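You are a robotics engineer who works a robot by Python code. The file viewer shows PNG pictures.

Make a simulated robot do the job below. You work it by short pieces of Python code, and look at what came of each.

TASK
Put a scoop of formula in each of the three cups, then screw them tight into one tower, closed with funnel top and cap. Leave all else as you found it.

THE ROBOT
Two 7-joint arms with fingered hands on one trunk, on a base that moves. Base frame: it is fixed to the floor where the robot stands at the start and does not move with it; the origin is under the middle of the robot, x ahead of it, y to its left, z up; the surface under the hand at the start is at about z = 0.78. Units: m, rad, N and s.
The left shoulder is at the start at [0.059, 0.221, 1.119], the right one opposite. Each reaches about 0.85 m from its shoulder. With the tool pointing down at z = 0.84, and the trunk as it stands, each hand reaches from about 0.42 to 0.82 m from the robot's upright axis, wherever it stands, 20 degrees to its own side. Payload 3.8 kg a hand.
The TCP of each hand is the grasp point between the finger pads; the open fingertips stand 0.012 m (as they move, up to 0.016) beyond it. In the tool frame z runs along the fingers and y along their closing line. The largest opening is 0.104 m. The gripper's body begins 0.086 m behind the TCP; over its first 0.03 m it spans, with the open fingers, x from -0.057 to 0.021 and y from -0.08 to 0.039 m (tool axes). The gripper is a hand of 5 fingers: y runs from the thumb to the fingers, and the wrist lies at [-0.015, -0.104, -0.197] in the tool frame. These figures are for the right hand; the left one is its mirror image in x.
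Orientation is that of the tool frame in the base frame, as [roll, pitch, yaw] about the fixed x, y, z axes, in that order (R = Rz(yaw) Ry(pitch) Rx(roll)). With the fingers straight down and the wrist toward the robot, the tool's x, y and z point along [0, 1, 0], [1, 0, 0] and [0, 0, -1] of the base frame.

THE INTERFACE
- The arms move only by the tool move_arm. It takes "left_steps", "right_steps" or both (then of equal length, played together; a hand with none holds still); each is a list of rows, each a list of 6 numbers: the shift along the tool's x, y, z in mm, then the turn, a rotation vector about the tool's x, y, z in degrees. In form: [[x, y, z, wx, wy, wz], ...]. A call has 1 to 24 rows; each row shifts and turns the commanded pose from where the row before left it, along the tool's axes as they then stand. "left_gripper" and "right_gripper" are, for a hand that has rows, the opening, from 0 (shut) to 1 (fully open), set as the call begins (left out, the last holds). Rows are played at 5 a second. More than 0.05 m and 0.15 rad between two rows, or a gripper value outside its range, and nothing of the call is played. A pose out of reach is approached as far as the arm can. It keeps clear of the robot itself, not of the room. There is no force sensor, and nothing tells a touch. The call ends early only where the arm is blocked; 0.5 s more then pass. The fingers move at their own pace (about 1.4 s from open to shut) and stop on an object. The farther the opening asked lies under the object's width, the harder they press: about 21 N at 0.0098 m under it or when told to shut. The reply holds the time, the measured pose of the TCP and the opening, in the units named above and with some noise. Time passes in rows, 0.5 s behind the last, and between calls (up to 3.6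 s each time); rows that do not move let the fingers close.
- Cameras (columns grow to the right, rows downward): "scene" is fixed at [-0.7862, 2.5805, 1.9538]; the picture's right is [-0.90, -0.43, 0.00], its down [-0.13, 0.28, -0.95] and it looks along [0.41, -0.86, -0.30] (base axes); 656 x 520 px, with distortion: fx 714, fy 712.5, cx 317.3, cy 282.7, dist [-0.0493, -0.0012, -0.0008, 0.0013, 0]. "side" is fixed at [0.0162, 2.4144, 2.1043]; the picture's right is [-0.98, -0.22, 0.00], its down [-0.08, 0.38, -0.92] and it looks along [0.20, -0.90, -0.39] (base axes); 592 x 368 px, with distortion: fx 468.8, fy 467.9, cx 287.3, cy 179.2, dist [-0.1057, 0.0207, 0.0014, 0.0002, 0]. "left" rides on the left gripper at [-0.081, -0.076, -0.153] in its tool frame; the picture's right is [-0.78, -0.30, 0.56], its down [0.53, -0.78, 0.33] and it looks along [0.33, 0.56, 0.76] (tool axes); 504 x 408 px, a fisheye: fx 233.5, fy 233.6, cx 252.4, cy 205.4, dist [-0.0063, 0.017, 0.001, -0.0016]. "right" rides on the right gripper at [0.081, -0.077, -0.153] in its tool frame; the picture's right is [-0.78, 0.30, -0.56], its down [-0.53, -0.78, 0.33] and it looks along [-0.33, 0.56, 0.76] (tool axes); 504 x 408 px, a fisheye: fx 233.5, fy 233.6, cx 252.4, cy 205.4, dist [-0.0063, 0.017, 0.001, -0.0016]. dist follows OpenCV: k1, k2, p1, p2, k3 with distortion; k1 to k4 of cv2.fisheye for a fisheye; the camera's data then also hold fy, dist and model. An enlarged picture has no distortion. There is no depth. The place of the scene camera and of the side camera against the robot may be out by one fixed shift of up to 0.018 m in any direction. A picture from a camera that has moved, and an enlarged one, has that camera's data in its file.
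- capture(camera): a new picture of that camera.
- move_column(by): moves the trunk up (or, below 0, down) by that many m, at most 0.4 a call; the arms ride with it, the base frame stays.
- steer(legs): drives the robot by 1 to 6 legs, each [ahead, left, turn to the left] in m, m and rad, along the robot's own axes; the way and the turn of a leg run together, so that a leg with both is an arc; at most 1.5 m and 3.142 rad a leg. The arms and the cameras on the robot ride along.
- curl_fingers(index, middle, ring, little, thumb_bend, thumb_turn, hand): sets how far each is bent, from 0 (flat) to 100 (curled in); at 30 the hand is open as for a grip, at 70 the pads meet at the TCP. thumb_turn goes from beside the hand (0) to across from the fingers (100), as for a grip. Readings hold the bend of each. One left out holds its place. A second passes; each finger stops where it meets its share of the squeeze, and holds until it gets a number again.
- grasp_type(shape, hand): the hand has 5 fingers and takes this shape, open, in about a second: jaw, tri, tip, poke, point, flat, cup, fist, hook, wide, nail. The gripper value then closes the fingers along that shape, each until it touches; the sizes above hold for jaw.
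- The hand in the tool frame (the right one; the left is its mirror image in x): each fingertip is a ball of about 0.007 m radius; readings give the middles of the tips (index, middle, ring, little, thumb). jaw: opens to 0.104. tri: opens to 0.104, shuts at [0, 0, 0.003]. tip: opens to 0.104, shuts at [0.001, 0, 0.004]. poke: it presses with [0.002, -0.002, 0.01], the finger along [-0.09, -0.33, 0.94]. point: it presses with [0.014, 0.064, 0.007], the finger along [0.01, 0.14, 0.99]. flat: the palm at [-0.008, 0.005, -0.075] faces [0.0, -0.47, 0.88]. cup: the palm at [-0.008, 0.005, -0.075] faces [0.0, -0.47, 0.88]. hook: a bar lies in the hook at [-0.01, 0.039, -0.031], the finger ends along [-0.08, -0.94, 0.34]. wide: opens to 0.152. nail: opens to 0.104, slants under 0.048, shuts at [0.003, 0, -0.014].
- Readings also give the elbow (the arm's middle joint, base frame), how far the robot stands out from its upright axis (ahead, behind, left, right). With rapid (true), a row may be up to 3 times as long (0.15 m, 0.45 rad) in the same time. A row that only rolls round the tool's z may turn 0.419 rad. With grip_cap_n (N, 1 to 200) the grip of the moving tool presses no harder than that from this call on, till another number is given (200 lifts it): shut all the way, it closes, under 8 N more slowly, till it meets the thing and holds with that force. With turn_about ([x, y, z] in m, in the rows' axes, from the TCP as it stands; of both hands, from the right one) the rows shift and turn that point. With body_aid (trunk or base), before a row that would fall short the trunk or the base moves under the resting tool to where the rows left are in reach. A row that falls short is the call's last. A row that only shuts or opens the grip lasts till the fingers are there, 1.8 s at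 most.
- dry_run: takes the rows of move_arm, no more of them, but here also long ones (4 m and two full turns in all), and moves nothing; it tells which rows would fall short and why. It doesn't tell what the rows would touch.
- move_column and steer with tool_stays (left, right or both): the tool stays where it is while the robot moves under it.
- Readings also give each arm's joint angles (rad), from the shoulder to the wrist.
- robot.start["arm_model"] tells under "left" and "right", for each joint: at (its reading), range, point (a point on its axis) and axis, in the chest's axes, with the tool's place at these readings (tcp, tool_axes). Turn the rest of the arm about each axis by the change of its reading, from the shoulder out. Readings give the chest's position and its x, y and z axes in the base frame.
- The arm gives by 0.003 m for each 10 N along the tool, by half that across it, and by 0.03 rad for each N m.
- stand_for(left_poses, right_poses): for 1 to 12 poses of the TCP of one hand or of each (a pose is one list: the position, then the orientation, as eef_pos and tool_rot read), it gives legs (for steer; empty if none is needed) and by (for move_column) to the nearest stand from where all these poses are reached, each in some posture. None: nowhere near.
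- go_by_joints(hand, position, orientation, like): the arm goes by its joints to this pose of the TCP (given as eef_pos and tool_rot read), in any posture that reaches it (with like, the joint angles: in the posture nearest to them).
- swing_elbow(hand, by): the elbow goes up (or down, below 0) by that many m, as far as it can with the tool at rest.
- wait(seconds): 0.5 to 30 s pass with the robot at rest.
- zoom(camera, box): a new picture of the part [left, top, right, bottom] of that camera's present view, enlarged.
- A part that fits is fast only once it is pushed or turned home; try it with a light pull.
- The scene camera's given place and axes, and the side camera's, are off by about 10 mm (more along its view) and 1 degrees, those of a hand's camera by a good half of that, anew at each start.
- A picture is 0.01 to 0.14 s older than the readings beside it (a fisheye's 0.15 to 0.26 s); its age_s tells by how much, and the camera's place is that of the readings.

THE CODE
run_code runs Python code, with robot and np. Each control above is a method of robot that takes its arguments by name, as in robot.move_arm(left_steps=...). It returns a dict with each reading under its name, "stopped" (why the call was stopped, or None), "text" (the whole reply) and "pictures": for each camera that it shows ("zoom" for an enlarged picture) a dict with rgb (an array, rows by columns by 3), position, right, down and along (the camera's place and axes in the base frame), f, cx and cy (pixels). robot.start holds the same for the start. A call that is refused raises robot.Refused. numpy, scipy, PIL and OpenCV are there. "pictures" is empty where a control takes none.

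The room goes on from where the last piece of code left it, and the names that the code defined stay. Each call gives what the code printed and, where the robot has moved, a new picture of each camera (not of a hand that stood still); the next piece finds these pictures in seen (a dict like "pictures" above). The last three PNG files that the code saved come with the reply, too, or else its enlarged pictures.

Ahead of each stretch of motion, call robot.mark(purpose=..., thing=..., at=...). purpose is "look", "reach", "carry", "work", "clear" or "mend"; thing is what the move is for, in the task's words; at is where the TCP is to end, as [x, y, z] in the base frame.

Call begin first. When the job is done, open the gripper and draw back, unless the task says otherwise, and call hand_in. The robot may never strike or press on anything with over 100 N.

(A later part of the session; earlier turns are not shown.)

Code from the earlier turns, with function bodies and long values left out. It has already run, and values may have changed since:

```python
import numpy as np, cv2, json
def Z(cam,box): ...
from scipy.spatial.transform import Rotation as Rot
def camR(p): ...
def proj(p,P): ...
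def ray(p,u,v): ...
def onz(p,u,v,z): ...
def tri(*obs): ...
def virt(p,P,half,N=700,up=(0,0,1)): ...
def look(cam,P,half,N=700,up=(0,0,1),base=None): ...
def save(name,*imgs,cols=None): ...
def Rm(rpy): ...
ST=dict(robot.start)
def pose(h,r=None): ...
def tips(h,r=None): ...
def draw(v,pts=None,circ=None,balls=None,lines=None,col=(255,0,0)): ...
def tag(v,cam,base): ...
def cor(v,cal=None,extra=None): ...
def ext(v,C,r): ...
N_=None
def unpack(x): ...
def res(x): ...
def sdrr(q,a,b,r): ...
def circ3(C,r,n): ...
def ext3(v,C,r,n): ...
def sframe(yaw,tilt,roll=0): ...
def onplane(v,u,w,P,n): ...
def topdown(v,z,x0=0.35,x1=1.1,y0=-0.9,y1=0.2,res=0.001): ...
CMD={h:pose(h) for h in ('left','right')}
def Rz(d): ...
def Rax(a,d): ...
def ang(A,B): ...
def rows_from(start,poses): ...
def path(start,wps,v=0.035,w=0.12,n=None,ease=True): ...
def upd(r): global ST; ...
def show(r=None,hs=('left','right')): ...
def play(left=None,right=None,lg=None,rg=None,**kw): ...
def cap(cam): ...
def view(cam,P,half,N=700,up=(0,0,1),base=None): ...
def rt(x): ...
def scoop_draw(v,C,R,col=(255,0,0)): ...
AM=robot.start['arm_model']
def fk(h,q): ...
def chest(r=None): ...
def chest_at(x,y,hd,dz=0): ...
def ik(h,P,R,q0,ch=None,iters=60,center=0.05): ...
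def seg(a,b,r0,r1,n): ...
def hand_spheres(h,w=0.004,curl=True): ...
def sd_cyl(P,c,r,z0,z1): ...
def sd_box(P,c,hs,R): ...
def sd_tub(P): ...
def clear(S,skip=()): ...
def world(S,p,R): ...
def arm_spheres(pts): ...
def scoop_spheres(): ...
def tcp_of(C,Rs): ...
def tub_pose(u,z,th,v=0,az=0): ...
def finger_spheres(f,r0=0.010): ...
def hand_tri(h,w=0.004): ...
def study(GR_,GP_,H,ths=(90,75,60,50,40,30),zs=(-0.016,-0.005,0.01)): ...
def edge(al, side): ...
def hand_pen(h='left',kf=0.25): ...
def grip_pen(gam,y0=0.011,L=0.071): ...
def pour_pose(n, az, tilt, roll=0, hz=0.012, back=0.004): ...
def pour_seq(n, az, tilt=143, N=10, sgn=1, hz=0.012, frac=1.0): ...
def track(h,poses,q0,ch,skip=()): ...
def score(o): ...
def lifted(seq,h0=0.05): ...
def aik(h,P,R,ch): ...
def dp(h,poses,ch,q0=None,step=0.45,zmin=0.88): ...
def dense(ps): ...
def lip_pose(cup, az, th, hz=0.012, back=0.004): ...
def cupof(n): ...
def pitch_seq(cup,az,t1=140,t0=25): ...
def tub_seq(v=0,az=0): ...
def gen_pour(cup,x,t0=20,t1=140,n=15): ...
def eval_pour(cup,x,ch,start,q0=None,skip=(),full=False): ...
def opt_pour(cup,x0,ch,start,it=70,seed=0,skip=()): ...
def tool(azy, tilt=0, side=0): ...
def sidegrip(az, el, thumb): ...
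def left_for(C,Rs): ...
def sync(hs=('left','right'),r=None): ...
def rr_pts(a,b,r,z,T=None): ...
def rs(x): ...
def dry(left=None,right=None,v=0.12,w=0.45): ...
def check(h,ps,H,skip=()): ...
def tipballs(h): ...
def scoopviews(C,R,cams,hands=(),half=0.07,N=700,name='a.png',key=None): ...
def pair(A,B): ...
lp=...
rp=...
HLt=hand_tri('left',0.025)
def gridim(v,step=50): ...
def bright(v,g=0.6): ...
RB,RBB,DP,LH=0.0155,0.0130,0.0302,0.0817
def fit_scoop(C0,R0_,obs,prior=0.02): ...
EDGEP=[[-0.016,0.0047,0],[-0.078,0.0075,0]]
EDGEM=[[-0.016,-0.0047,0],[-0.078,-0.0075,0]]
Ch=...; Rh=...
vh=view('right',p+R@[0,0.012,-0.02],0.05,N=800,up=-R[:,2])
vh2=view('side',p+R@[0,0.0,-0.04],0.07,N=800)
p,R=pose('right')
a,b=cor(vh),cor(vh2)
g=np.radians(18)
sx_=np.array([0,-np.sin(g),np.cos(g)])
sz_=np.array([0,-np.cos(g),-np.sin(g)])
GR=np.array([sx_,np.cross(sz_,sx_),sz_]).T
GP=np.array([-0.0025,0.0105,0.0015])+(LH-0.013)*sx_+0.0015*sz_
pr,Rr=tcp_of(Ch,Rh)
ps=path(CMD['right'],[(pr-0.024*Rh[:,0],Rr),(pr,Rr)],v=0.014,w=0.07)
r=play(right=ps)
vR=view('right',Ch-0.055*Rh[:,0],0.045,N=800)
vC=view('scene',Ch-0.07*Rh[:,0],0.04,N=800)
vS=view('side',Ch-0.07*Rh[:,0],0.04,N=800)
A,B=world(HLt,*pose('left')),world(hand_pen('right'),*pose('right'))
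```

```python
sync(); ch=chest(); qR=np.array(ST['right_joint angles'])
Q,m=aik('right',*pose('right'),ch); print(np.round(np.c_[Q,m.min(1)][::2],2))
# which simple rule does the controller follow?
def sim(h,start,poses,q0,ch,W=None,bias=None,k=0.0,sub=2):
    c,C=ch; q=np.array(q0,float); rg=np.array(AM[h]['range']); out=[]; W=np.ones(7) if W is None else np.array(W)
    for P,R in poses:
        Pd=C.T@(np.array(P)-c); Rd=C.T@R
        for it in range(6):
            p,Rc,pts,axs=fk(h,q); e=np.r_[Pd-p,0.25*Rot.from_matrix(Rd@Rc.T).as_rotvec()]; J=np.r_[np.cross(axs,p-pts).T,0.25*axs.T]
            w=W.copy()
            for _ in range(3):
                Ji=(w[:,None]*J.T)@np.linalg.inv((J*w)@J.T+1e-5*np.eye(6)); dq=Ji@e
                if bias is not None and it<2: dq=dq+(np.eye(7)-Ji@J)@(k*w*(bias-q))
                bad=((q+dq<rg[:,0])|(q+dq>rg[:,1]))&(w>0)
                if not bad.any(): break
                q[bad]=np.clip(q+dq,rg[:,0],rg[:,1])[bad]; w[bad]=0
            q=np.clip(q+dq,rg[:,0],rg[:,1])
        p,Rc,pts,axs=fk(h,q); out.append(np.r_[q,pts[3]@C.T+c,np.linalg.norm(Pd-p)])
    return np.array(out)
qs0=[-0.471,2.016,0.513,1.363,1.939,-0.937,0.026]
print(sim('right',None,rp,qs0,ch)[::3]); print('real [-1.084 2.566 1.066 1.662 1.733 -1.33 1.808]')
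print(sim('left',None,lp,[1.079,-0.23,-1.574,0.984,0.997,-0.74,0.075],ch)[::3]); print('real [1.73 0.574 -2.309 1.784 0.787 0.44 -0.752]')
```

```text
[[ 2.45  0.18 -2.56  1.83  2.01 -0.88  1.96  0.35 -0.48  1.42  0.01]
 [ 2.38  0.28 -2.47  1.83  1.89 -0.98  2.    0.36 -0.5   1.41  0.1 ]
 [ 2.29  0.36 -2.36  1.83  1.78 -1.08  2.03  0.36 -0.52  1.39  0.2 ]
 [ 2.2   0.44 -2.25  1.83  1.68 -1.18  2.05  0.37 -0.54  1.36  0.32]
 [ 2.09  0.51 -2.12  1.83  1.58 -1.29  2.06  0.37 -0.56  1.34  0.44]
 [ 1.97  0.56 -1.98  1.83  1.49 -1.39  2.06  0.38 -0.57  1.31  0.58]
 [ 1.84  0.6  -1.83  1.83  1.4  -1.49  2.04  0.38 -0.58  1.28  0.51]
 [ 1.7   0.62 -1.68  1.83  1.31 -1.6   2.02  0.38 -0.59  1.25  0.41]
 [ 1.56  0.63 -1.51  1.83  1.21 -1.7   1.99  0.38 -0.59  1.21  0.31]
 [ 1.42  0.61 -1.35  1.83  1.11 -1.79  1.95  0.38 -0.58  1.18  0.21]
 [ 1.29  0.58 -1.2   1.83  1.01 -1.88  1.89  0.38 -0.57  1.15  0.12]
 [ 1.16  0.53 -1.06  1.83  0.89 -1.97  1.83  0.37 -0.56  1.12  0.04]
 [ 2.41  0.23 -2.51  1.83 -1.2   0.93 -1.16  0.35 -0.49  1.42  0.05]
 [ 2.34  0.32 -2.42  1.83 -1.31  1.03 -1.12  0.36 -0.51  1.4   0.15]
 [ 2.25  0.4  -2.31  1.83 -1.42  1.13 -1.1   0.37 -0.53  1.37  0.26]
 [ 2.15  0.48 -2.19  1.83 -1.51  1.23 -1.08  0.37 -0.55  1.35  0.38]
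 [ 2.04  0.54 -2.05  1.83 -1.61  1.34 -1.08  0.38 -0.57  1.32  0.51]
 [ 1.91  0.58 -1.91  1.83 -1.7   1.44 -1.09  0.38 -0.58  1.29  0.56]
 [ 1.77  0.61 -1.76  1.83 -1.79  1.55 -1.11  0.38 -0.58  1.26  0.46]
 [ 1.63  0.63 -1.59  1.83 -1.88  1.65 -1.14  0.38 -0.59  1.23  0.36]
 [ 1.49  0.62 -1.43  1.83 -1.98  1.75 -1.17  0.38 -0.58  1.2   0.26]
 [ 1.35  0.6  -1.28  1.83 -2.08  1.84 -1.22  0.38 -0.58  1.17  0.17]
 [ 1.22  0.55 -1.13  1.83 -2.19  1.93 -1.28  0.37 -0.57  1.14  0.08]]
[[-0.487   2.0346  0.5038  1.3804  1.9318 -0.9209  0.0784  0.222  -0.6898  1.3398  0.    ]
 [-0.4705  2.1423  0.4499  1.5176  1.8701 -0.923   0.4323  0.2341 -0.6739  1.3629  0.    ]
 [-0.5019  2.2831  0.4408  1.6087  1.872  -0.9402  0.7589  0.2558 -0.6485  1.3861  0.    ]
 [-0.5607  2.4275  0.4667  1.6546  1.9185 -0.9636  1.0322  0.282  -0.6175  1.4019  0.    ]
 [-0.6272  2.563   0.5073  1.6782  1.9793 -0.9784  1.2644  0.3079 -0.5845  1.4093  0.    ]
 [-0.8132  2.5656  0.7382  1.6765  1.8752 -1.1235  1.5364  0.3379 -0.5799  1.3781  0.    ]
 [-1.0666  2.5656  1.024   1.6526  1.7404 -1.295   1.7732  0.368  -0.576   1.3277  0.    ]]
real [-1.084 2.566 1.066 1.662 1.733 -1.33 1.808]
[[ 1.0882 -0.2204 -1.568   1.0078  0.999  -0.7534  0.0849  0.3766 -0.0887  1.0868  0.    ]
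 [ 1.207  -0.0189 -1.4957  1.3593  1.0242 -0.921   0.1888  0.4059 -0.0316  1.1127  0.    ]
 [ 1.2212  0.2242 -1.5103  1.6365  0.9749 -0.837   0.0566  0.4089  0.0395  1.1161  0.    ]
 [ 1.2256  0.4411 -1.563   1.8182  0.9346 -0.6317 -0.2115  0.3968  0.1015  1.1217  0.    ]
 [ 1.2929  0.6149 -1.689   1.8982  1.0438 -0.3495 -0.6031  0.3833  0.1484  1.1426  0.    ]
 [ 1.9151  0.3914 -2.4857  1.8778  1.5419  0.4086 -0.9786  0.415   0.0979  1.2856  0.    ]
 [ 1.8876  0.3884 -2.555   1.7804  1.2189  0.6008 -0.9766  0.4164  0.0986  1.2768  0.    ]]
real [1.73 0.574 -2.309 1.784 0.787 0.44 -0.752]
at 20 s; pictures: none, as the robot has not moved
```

```python
_play=play
def play(left=None,right=None,lg=None,rg=None,**kw):
    ps={'left':left,'right':right}; n=max(len(p) for p in ps.values() if p is not None)
    for h in ps:
        if ps[h] is not None: ps[h]=list(ps[h])+[ps[h][-1]]*(n-len(ps[h]))
    k=int(np.ceil(n/24)); m=int(np.ceil(n/k))
    for i in range(0,n,m):
        a=dict(kw)
        for h,g in (('left',lg),('right',rg)):
            if ps[h] is not None:
                a[h+'_steps']=rows_from(CMD[h],ps[h][i:i+m])
                if g is not None and i==0: a[h+'_gripper']=float(g)
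        r=robot.move_arm(**a); upd(r)
        for h in ps:
            if ps[h] is not None: q,Q=ps[h][i:i+m][-1]; CMD[h]=(np.array(q),Q)
        odd=[l for l in r['text'].split('\n') if not l.startswith(('t:','left_','right_','trunk travel','robot x','stands out','chest ','left joints allow','right joints allow'))]
        if odd: print('NOTE',odd)
        r['bad']=bool(r['stopped'] or any('out of reach' in l or 'short' in l for l in odd))
        if r['bad']: print('STOPPED',r['stopped']); sync([h for h in ps if ps[h] is not None]); break
    return r
p,R=pose('right'); Cw,Rw=p+R@GP,R@GR
pl,Rl=pose('left'); relL=(Rl.T@(Ch-pl),Rl.T@Rh); tgt=left_for(Cw,Rw); print(tgt[0]-pl,np.degrees(ang(Rl,tgt[1])))
robot.mark(purpose='carry',thing='scoop, to the right hand',at=[float(a) for a in tgt[0]])
r=play(left=path(CMD['left'],[tgt],n=4)); show()
pl,Rl=pose('left'); Ch,Rh=pl+Rl@relL[0],Rl@relL[1]
vR=view('right',Ch-0.05*Rh[:,0],0.05,N=800); vC=view('scene',Ch-0.07*Rh[:,0],0.04,N=800); vS=view('side',Ch-0.07*Rh[:,0],0.04,N=800)
save('a.png',*[draw({**cor(v),'im':scoop_draw(cor(bright(v)),Ch,Rh)},balls=tipballs('right'),col=(255,255,0)) for v in (vR,vC,vS)],cols=2)
print((tips('right')-Ch)@Rh)
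```

```text
[ 0.0028 -0.0059  0.0116] 0.15823045347108208
t 20.9 stopped None chest [0.0988, -0.2106, 1.2258]
left [ 0.5594 -0.2887  0.9366] err mm [1.  0.2 1.2] deg [0.1 0.1 0.2] w 0.0185 bend [63.0, 64.0, 100.0, 100.0, 61.0, 100.0] q [1.759, 0.565, -2.3, 1.792, 0.792, 0.428, -0.724] elbow [0.404, 0.1416, 1.2343]
right [ 0.5739 -0.3054  1.0031] err mm [-0.1 -1.7  0.6] deg [ 0.7 -0.2  0.1] w 0.0208 bend [50.0, 50.0, 97.0, 97.0, 73.0, 100.0] q [-1.126, 2.56, 1.145, 1.857, 1.511, -1.379, 2.056] elbow [0.3744, -0.5724, 1.3071]
[[-0.0732 -0.0063 -0.0242]
 [-0.0732  0.0103 -0.0246]
 [-0.1177  0.0244  0.0384]
 [-0.122   0.0357  0.0387]
 [-0.0649 -0.0015  0.0097]]
at 21 s; pictures: scene, left, side, a.png
```

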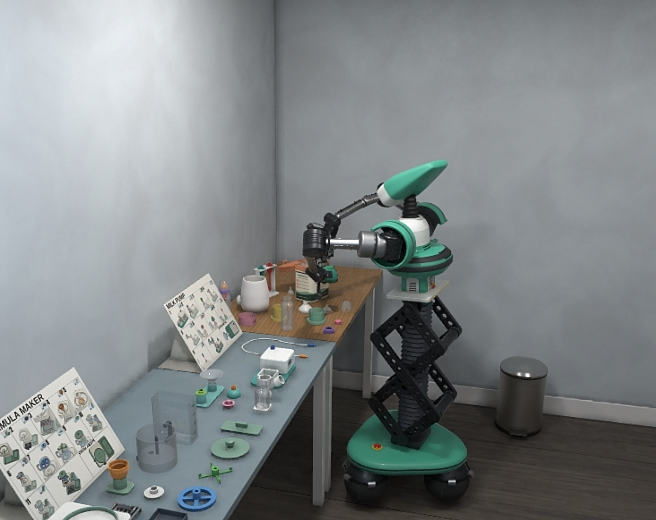

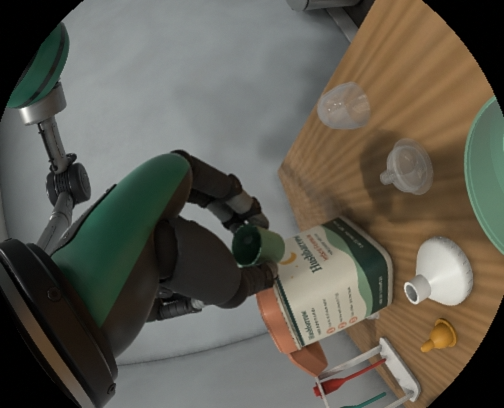

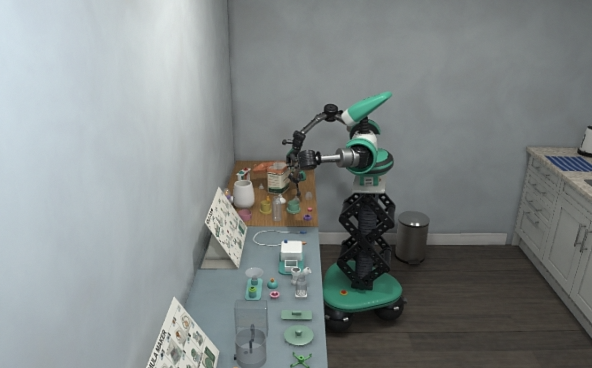

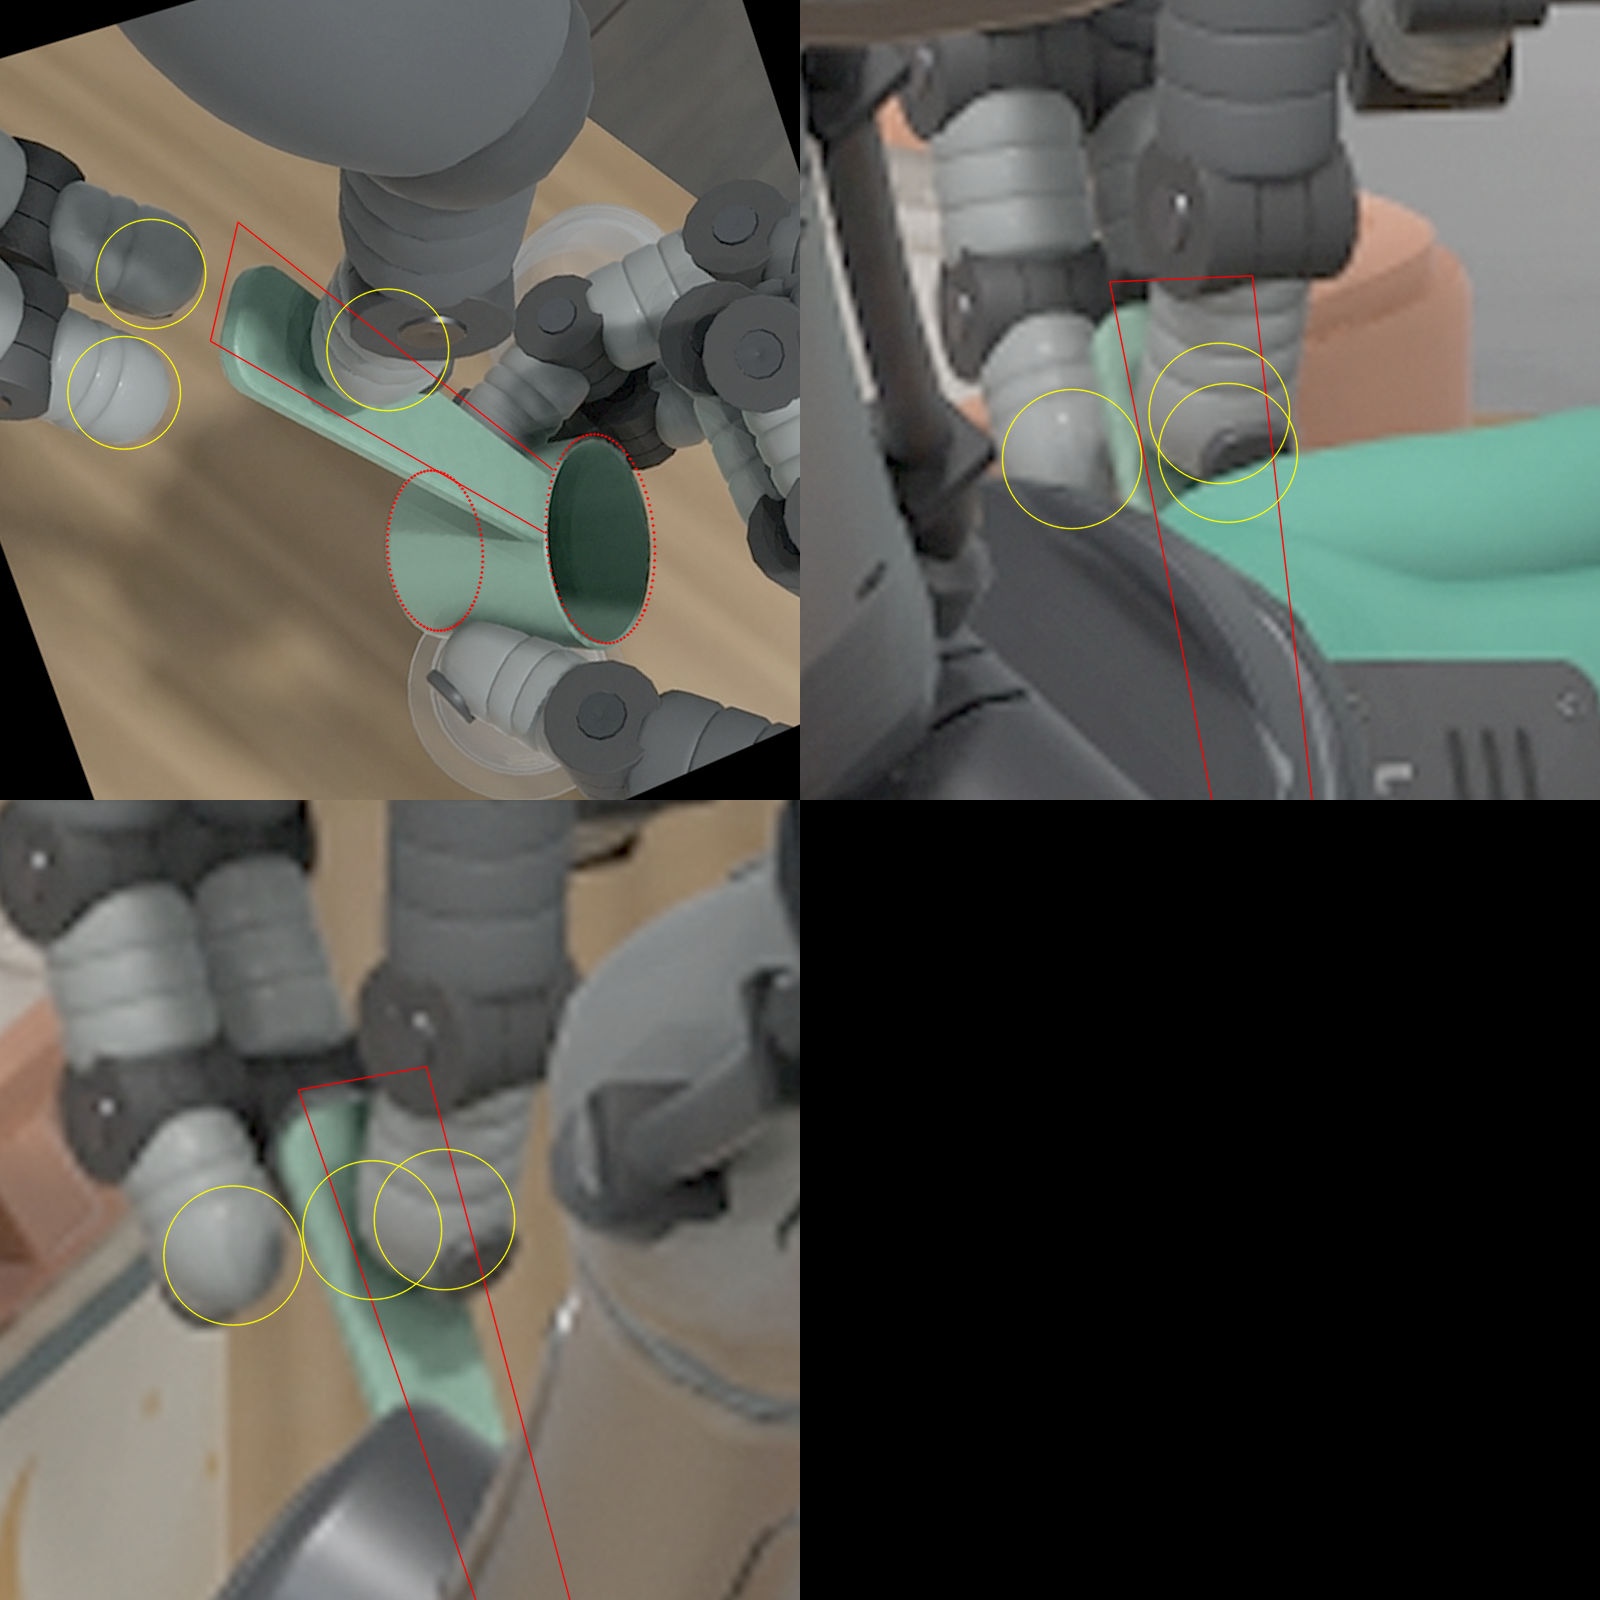

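```python
C2,R2_=fit_scoop(Ch,Rh,[(vR,'rim',[546,654,436,648],0.0005),(vR,'bot',[386,N_,N_,636],0.0005),(vR,'end',[238,318],0.0005),(vR,'line',(EDGEM,[(260,385),(540,535)]),0.0005),(vC,'line',(EDGEM,[(298,360),(335,480)]),0.001),(vS,'line',(EDGEM,[(290,360),(378,590)]),0.001),(vS,'line',(EDGEP,[(485,560),(500,630)]),0.001)])
print(C2-Ch,np.degrees(Rot.from_matrix(Rh.T@R2_).as_rotvec())); print((tips('right')-C2)@R2_)
p,R=pose('right'); print(R.T@R2_)
```

```text
res [-0.1 -0.3  0.3 -0.6  0.4  0.3  0.4 -1.1 -2.  -0.2  0.4 -0.5  0.6  0.5  0.5  1. ]
[-0.0008 -0.0004 -0.0045] [-0.8396  0.4444  1.7483]
[[-0.0769 -0.0046 -0.0224]
 [-0.0765  0.012  -0.0226]
 [-0.121   0.0265  0.0403]
 [-0.125   0.0379  0.0407]
 [-0.0688 -0.0005  0.0116]]
[[-0.0393 -0.9992 -0.0093]
 [-0.2971  0.0206 -0.9546]
 [ 0.954  -0.0347 -0.2977]]
at 21 s; pictures: none, as the robot has not moved
```

```python
d=0.0025*Rh[:,1]-0.0025*Rh[:,0]
robot.mark(purpose='carry',thing='scoop, to the right hand',at=[float(a) for a in CMD['left'][0]+d])
r=play(left=[(CMD['left'][0]+d,CMD['left'][1])])
robot.mark(purpose='reach',thing='scoop handle',at=[float(a) for a in pose('right')[0]])
r=robot.curl_fingers(index=68,middle=68,thumb_bend=84,hand='right'); upd(r); show(); print(r['right_fingertips']); print([l for l in r['text'].split('\n') if not l.startswith(('left_','right_'))])
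pl,Rl=pose('left'); Ch,Rh=pl+Rl@relL[0],Rl@relL[1]
vR=view('right',Ch-0.05*Rh[:,0],0.05,N=800); vC=view('scene',Ch-0.07*Rh[:,0],0.04,N=800); vS=view('side',Ch-0.07*Rh[:,0],0.04,N=800)
save('a.png',*[draw({**cor(v),'im':scoop_draw(cor(bright(v)),Ch,Rh)},balls=tipballs('right'),col=(255,255,0)) for v in (vR,vC,vS)],cols=2)
print((tips('right')-Ch)@Rh)
```

```text
t 22.8 stopped None chest [0.0987, -0.2105, 1.2258]
left [ 0.5581 -0.2896  0.9361] err mm [ 0.6  2.1 -1.2] deg [ 0.2  0.3 -0. ] w 0.0185 bend [63.0, 64.0, 100.0, 100.0, 61.0, 100.0] q [1.761, 0.564, -2.297, 1.798, 0.796, 0.421, -0.723] elbow [0.404, 0.1416, 1.2343]
right [ 0.5741 -0.3045  1.0044] err mm [ 0.1 -0.8  1.9] deg [ 0.5 -0.4  0.1] w 0.0042 bend [52.0, 60.0, 97.0, 97.0, 85.0, 100.0] q [-1.124, 2.56, 1.145, 1.857, 1.51, -1.381, 2.056] elbow [0.3763, -0.5728, 1.3091]
[[0.0075, 0.027, 0.007], [-0.0133, 0.0176, 0.0071], [-0.0241, -0.0132, -0.0579], [-0.0354, -0.0122, -0.0622], [0.0059, 0.0193, -0.0114]]
['t: 22.8', 'trunk travel left (down, up): [-0.297, 0.159]', 'robot x, y, heading: [0.11, -0.2128, -0.023]', 'stands out: [0.525, 0.39, 0.436, 0.431]', 'chest position: [0.0987, -0.2105, 1.2258]', 'chest axes: [[0.9974, -0.0223, -0.0683], [0.0223, 0.9998, 0.0], [0.0683, -0.0015, 0.9977]]']
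[[-0.0698 -0.0104 -0.0179]
 [-0.0666  0.0104 -0.0092]
 [-0.1185  0.0221  0.0403]
 [-0.1228  0.0335  0.0406]
 [-0.0848 -0.0086 -0.0048]]
at 23 s; pictures: scene, right, side, a.png
```

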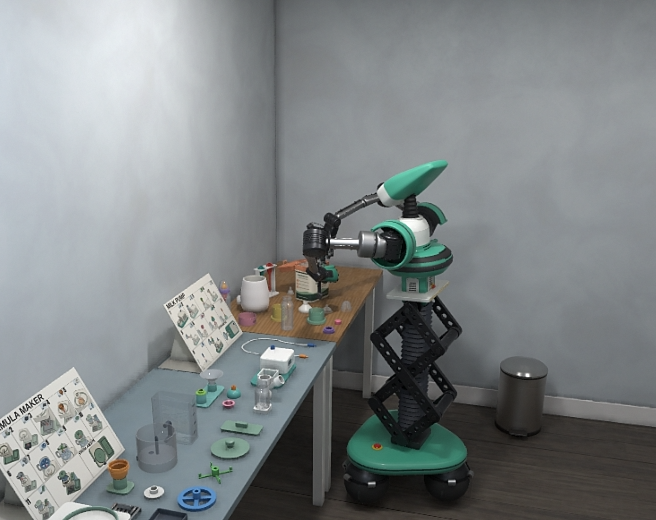

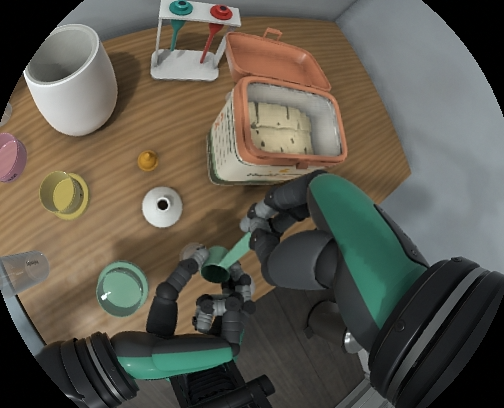

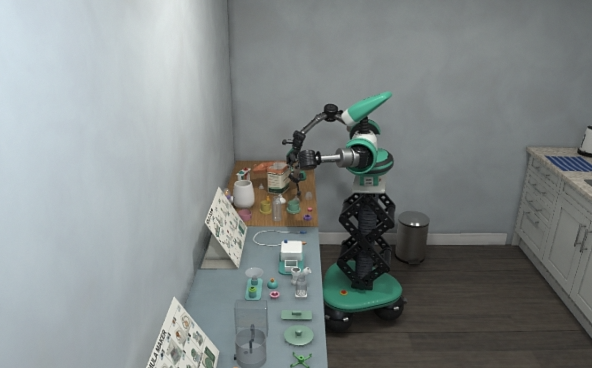

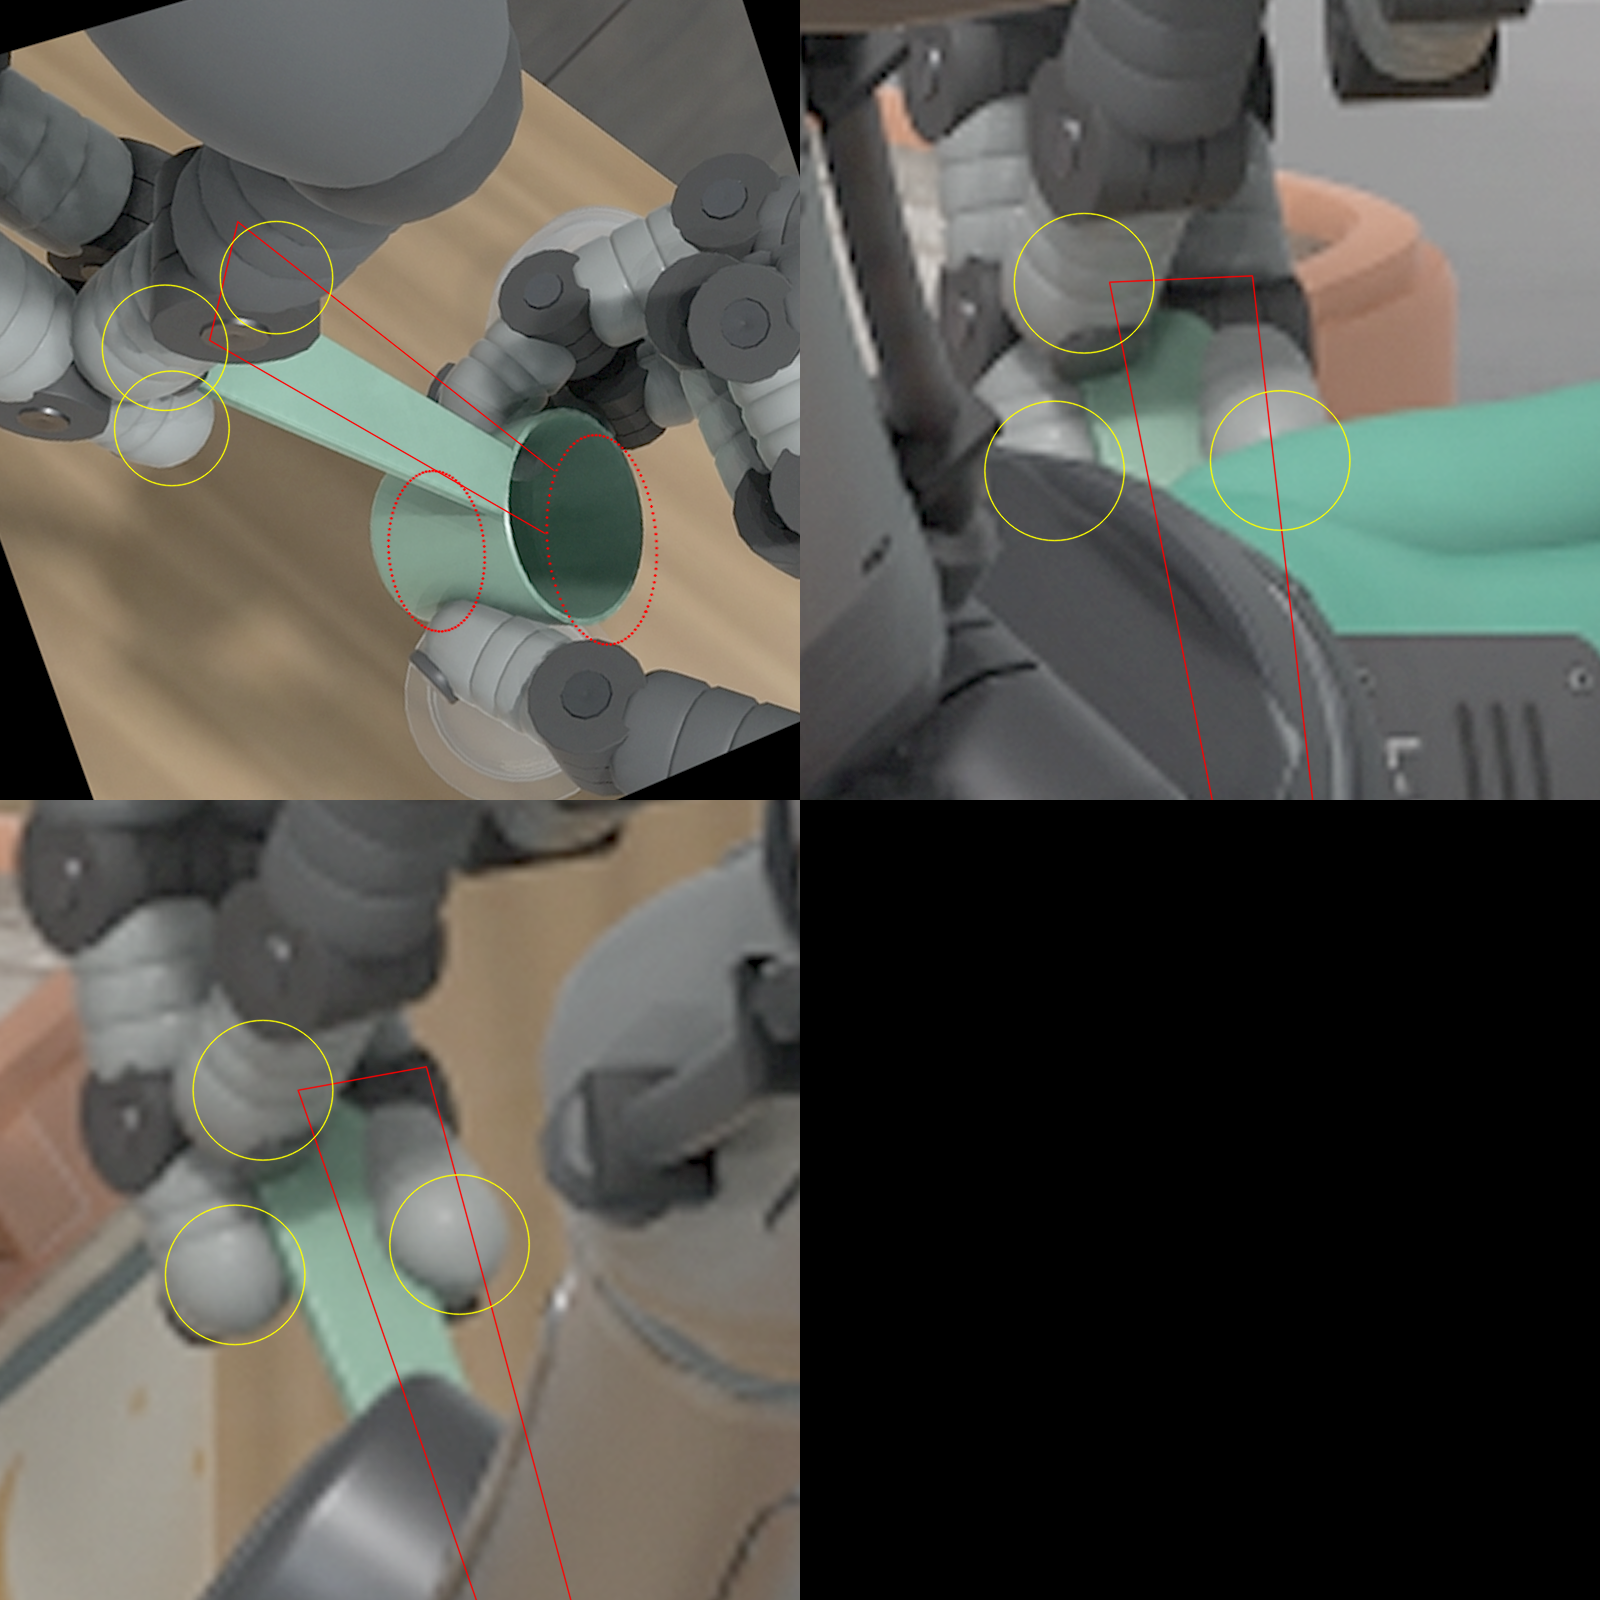

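```python
vL=view('left',Ch-0.012*Rh[:,2],0.035,N=800); vR=view('right',Ch-0.045*Rh[:,0],0.042,N=800); vC=view('scene',Ch-0.07*Rh[:,0],0.03,N=800); vS=view('side',Ch-0.07*Rh[:,0],0.03,N=800)
save('a.png',*[bright(v) for v in (vL,vR,vC,vS)],cols=2)
```

```text
at 23 s; pictures: a.png
```

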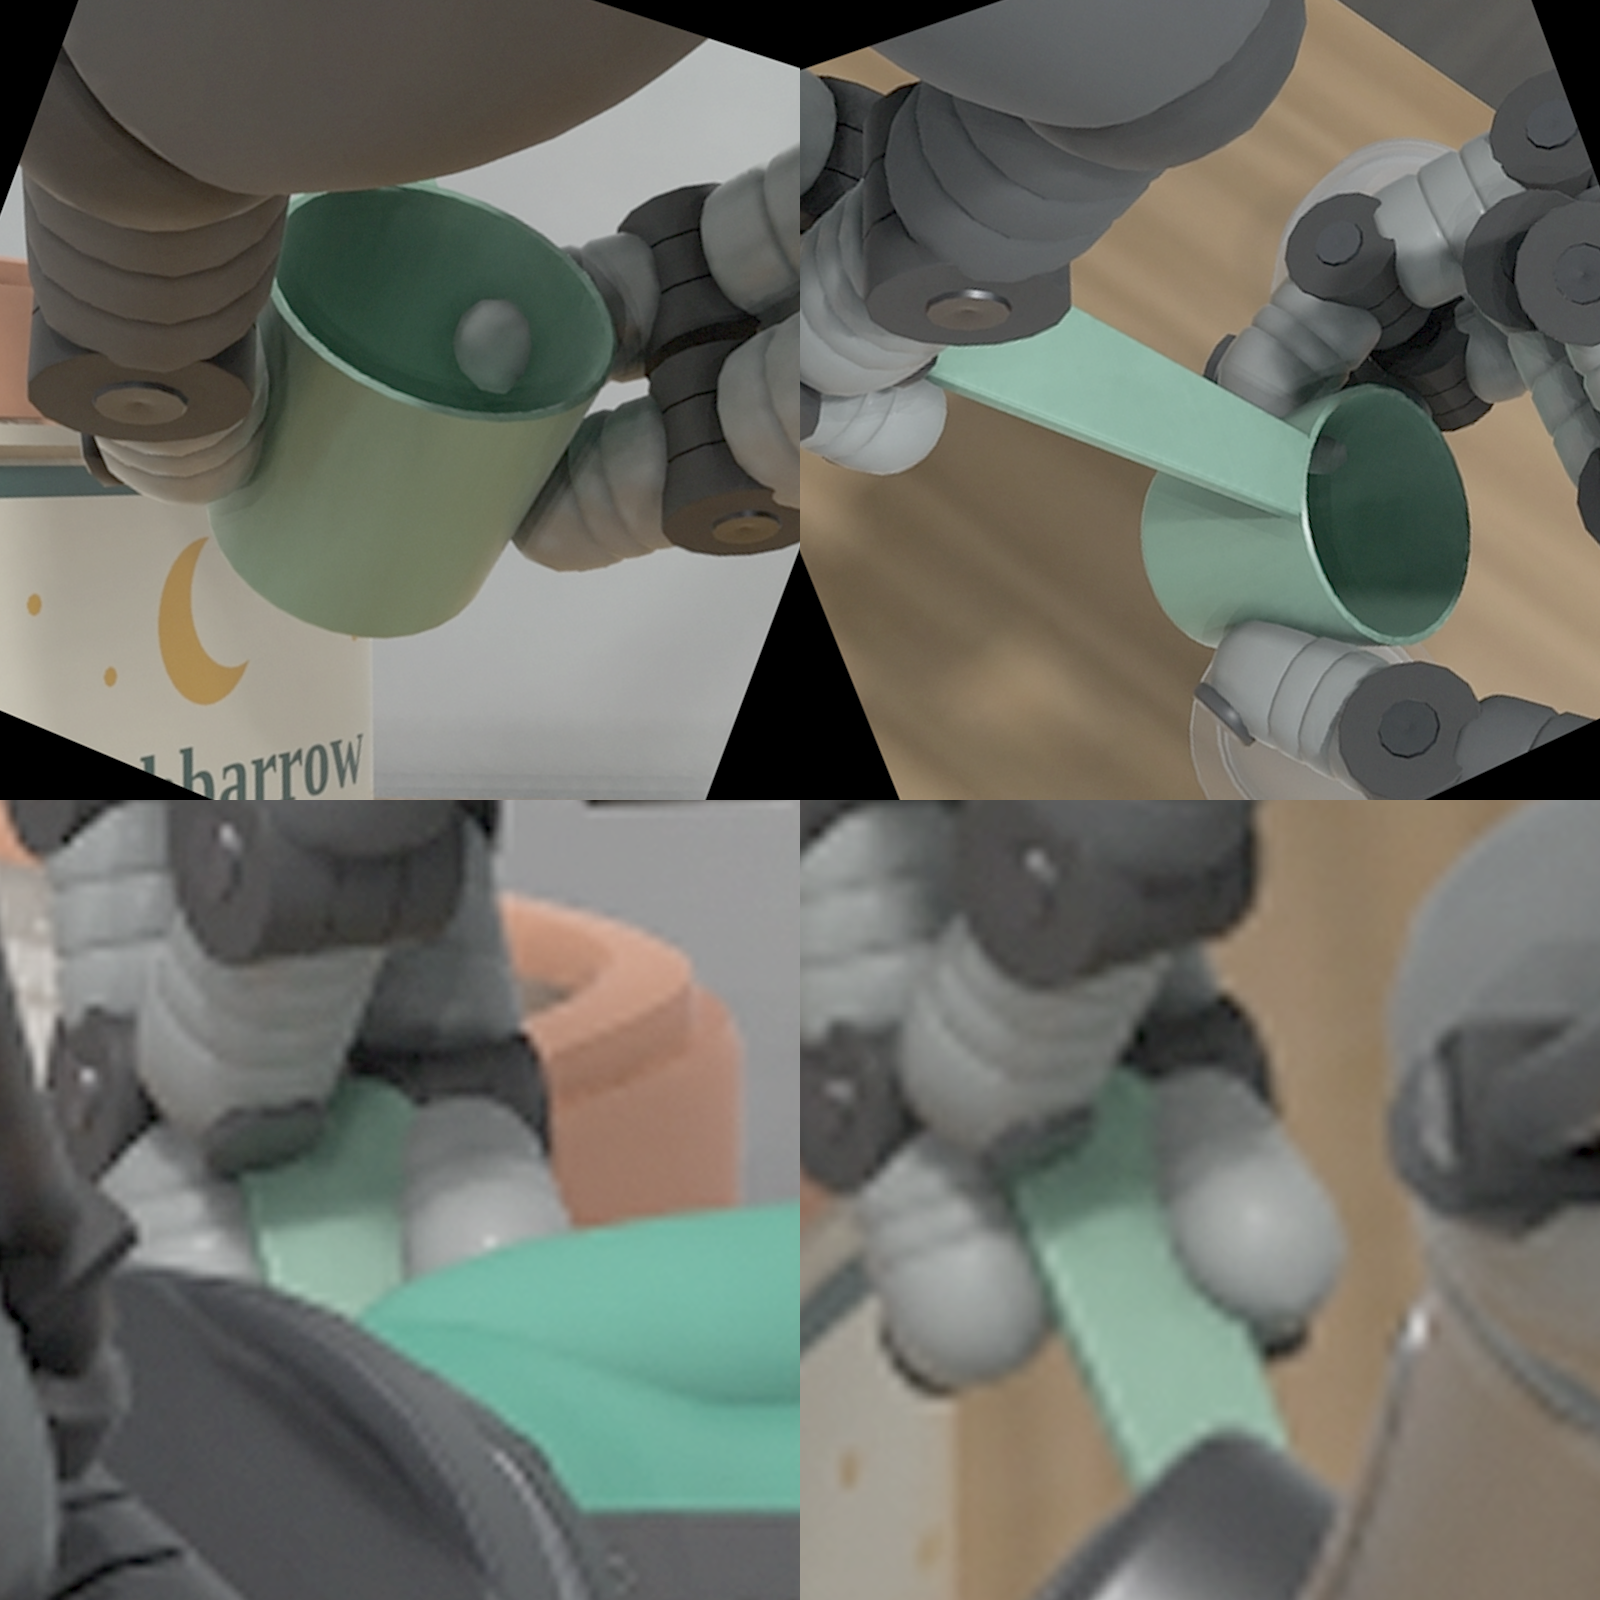

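```python
C2,R2_=fit_scoop(Ch,Rh,[(vL,'rim',[268,614,184,421],0.001),(vL,'bot',[208,N_,N_,638],0.001),(vR,'rim',[501,671,384,647],0.0005),(vR,'bot',[341,N_,N_,648],0.0005),
 (vR,'line',(EDGEM,[(140,372),(497,513)]),0.0005),(vR,'line',(EDGEP,[(275,308),(505,432)]),0.0005),(vC,'line',(EDGEM,[(245,385),(272,475)]),0.001),(vS,'line',(EDGEM,[(215,390),(345,680)]),0.001),(vS,'line',(EDGEP,[(450,540),(483,630)]),0.001),(vC,'pt',([-LH,0.003,0],[365,278]),0.001)])
print(C2-Ch,np.degrees(Rot.from_matrix(Rh.T@R2_).as_rotvec())); print((tips('right')-C2)@R2_)
p,R=pose('right'); print(R.T@R2_,R.T@(C2-p), R.T@(C2-LH*R2_[:,0]-p))
save('a.png',*[draw({**cor(v),'im':scoop_draw(cor(bright(v)),C2,R2_)},balls=tipballs('right'),col=(255,255,0)) for v in (vR,vS)],cols=2)
```

```text
res [ 0.4  0.3 -0.1 -0.5  0.6  0.2  0.1  0.   1.  -0.7 -0.2 -0.  -1.2  0.2 -0.6 -0.8  0.9  0.8  0.8  1.   0.6  0.6  0.   0. ]
[ 0.0015 -0.0046  0.0018] [ 0.1795 -8.2349  1.0937]
[[-0.0674 -0.0112 -0.0059]
 [-0.0625  0.0096  0.0022]
 [-0.1067  0.0224  0.0585]
 [-0.1107  0.0338  0.0594]
 [-0.0804 -0.009   0.0092]]
[[-0.0261 -0.9996  0.0146]
 [-0.4461 -0.0014 -0.895 ]
 [ 0.8946 -0.0299 -0.4459]] [-0.0053 -0.0084  0.0643] [-0.0032  0.0281 -0.0088]
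at 23 s; pictures: a.png
```

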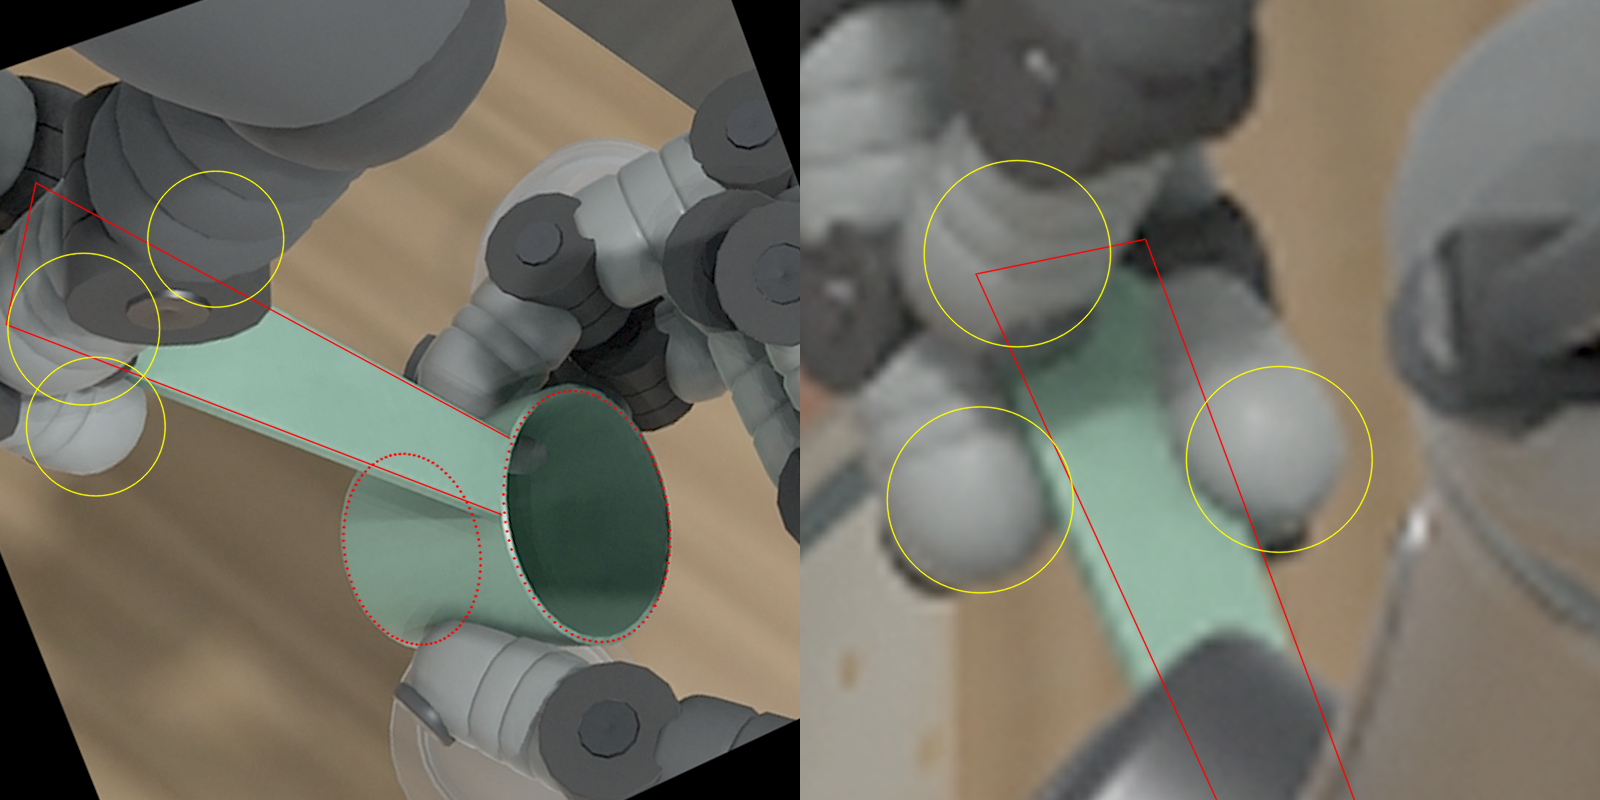

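```python
robot.mark(purpose='mend',thing='grip on the scoop handle',at=[float(a) for a in pose('right')[0]])
r=robot.curl_fingers(index=44,middle=71,thumb_bend=81,hand='right'); upd(r); show(); print(r['right_fingertips'])
Ch,Rh=C2,R2_
vL=view('left',Ch-0.012*Rh[:,2],0.035,N=800); vR=view('right',Ch-0.045*Rh[:,0],0.05,N=800); vC=view('scene',Ch-0.07*Rh[:,0],0.03,N=800); vS=view('side',Ch-0.07*Rh[:,0],0.03,N=800)
save('a.png',*[draw({**cor(v),'im':scoop_draw(cor(bright(v)),Ch,Rh)},balls=tipballs('right'),col=(255,255,0)) for v in (vL,vR,vC,vS)],cols=2)
```

```text
t 24.8 stopped None chest [0.0992, -0.21, 1.2266]
left [ 0.5584 -0.2901  0.9364] err mm [ 0.9  1.6 -0.9] deg [0.1 0.2 0.1] w 0.0186 bend [63.0, 64.0, 100.0, 100.0, 61.0, 100.0] q [1.756, 0.564, -2.295, 1.796, 0.796, 0.421, -0.724] elbow [0.404, 0.1416, 1.2343]
right [ 0.5751 -0.3028  1.0024] err mm [ 1.1  0.9 -0.1] deg [ 0.7 -0.1 -0. ] w 0.0119 bend [44.0, 73.0, 97.0, 97.0, 81.0, 100.0] q [-1.148, 2.56, 1.168, 1.848, 1.497, -1.393, 2.054] elbow [0.3761, -0.5755, 1.3034]
[[0.0082, 0.0383, 0.0072], [-0.0111, 0.0018, -0.0002], [-0.0241, -0.0132, -0.0579], [-0.0354, -0.0122, -0.0622], [0.0053, 0.0164, -0.0101]]
at 25 s; pictures: scene, right, side, a.png
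```

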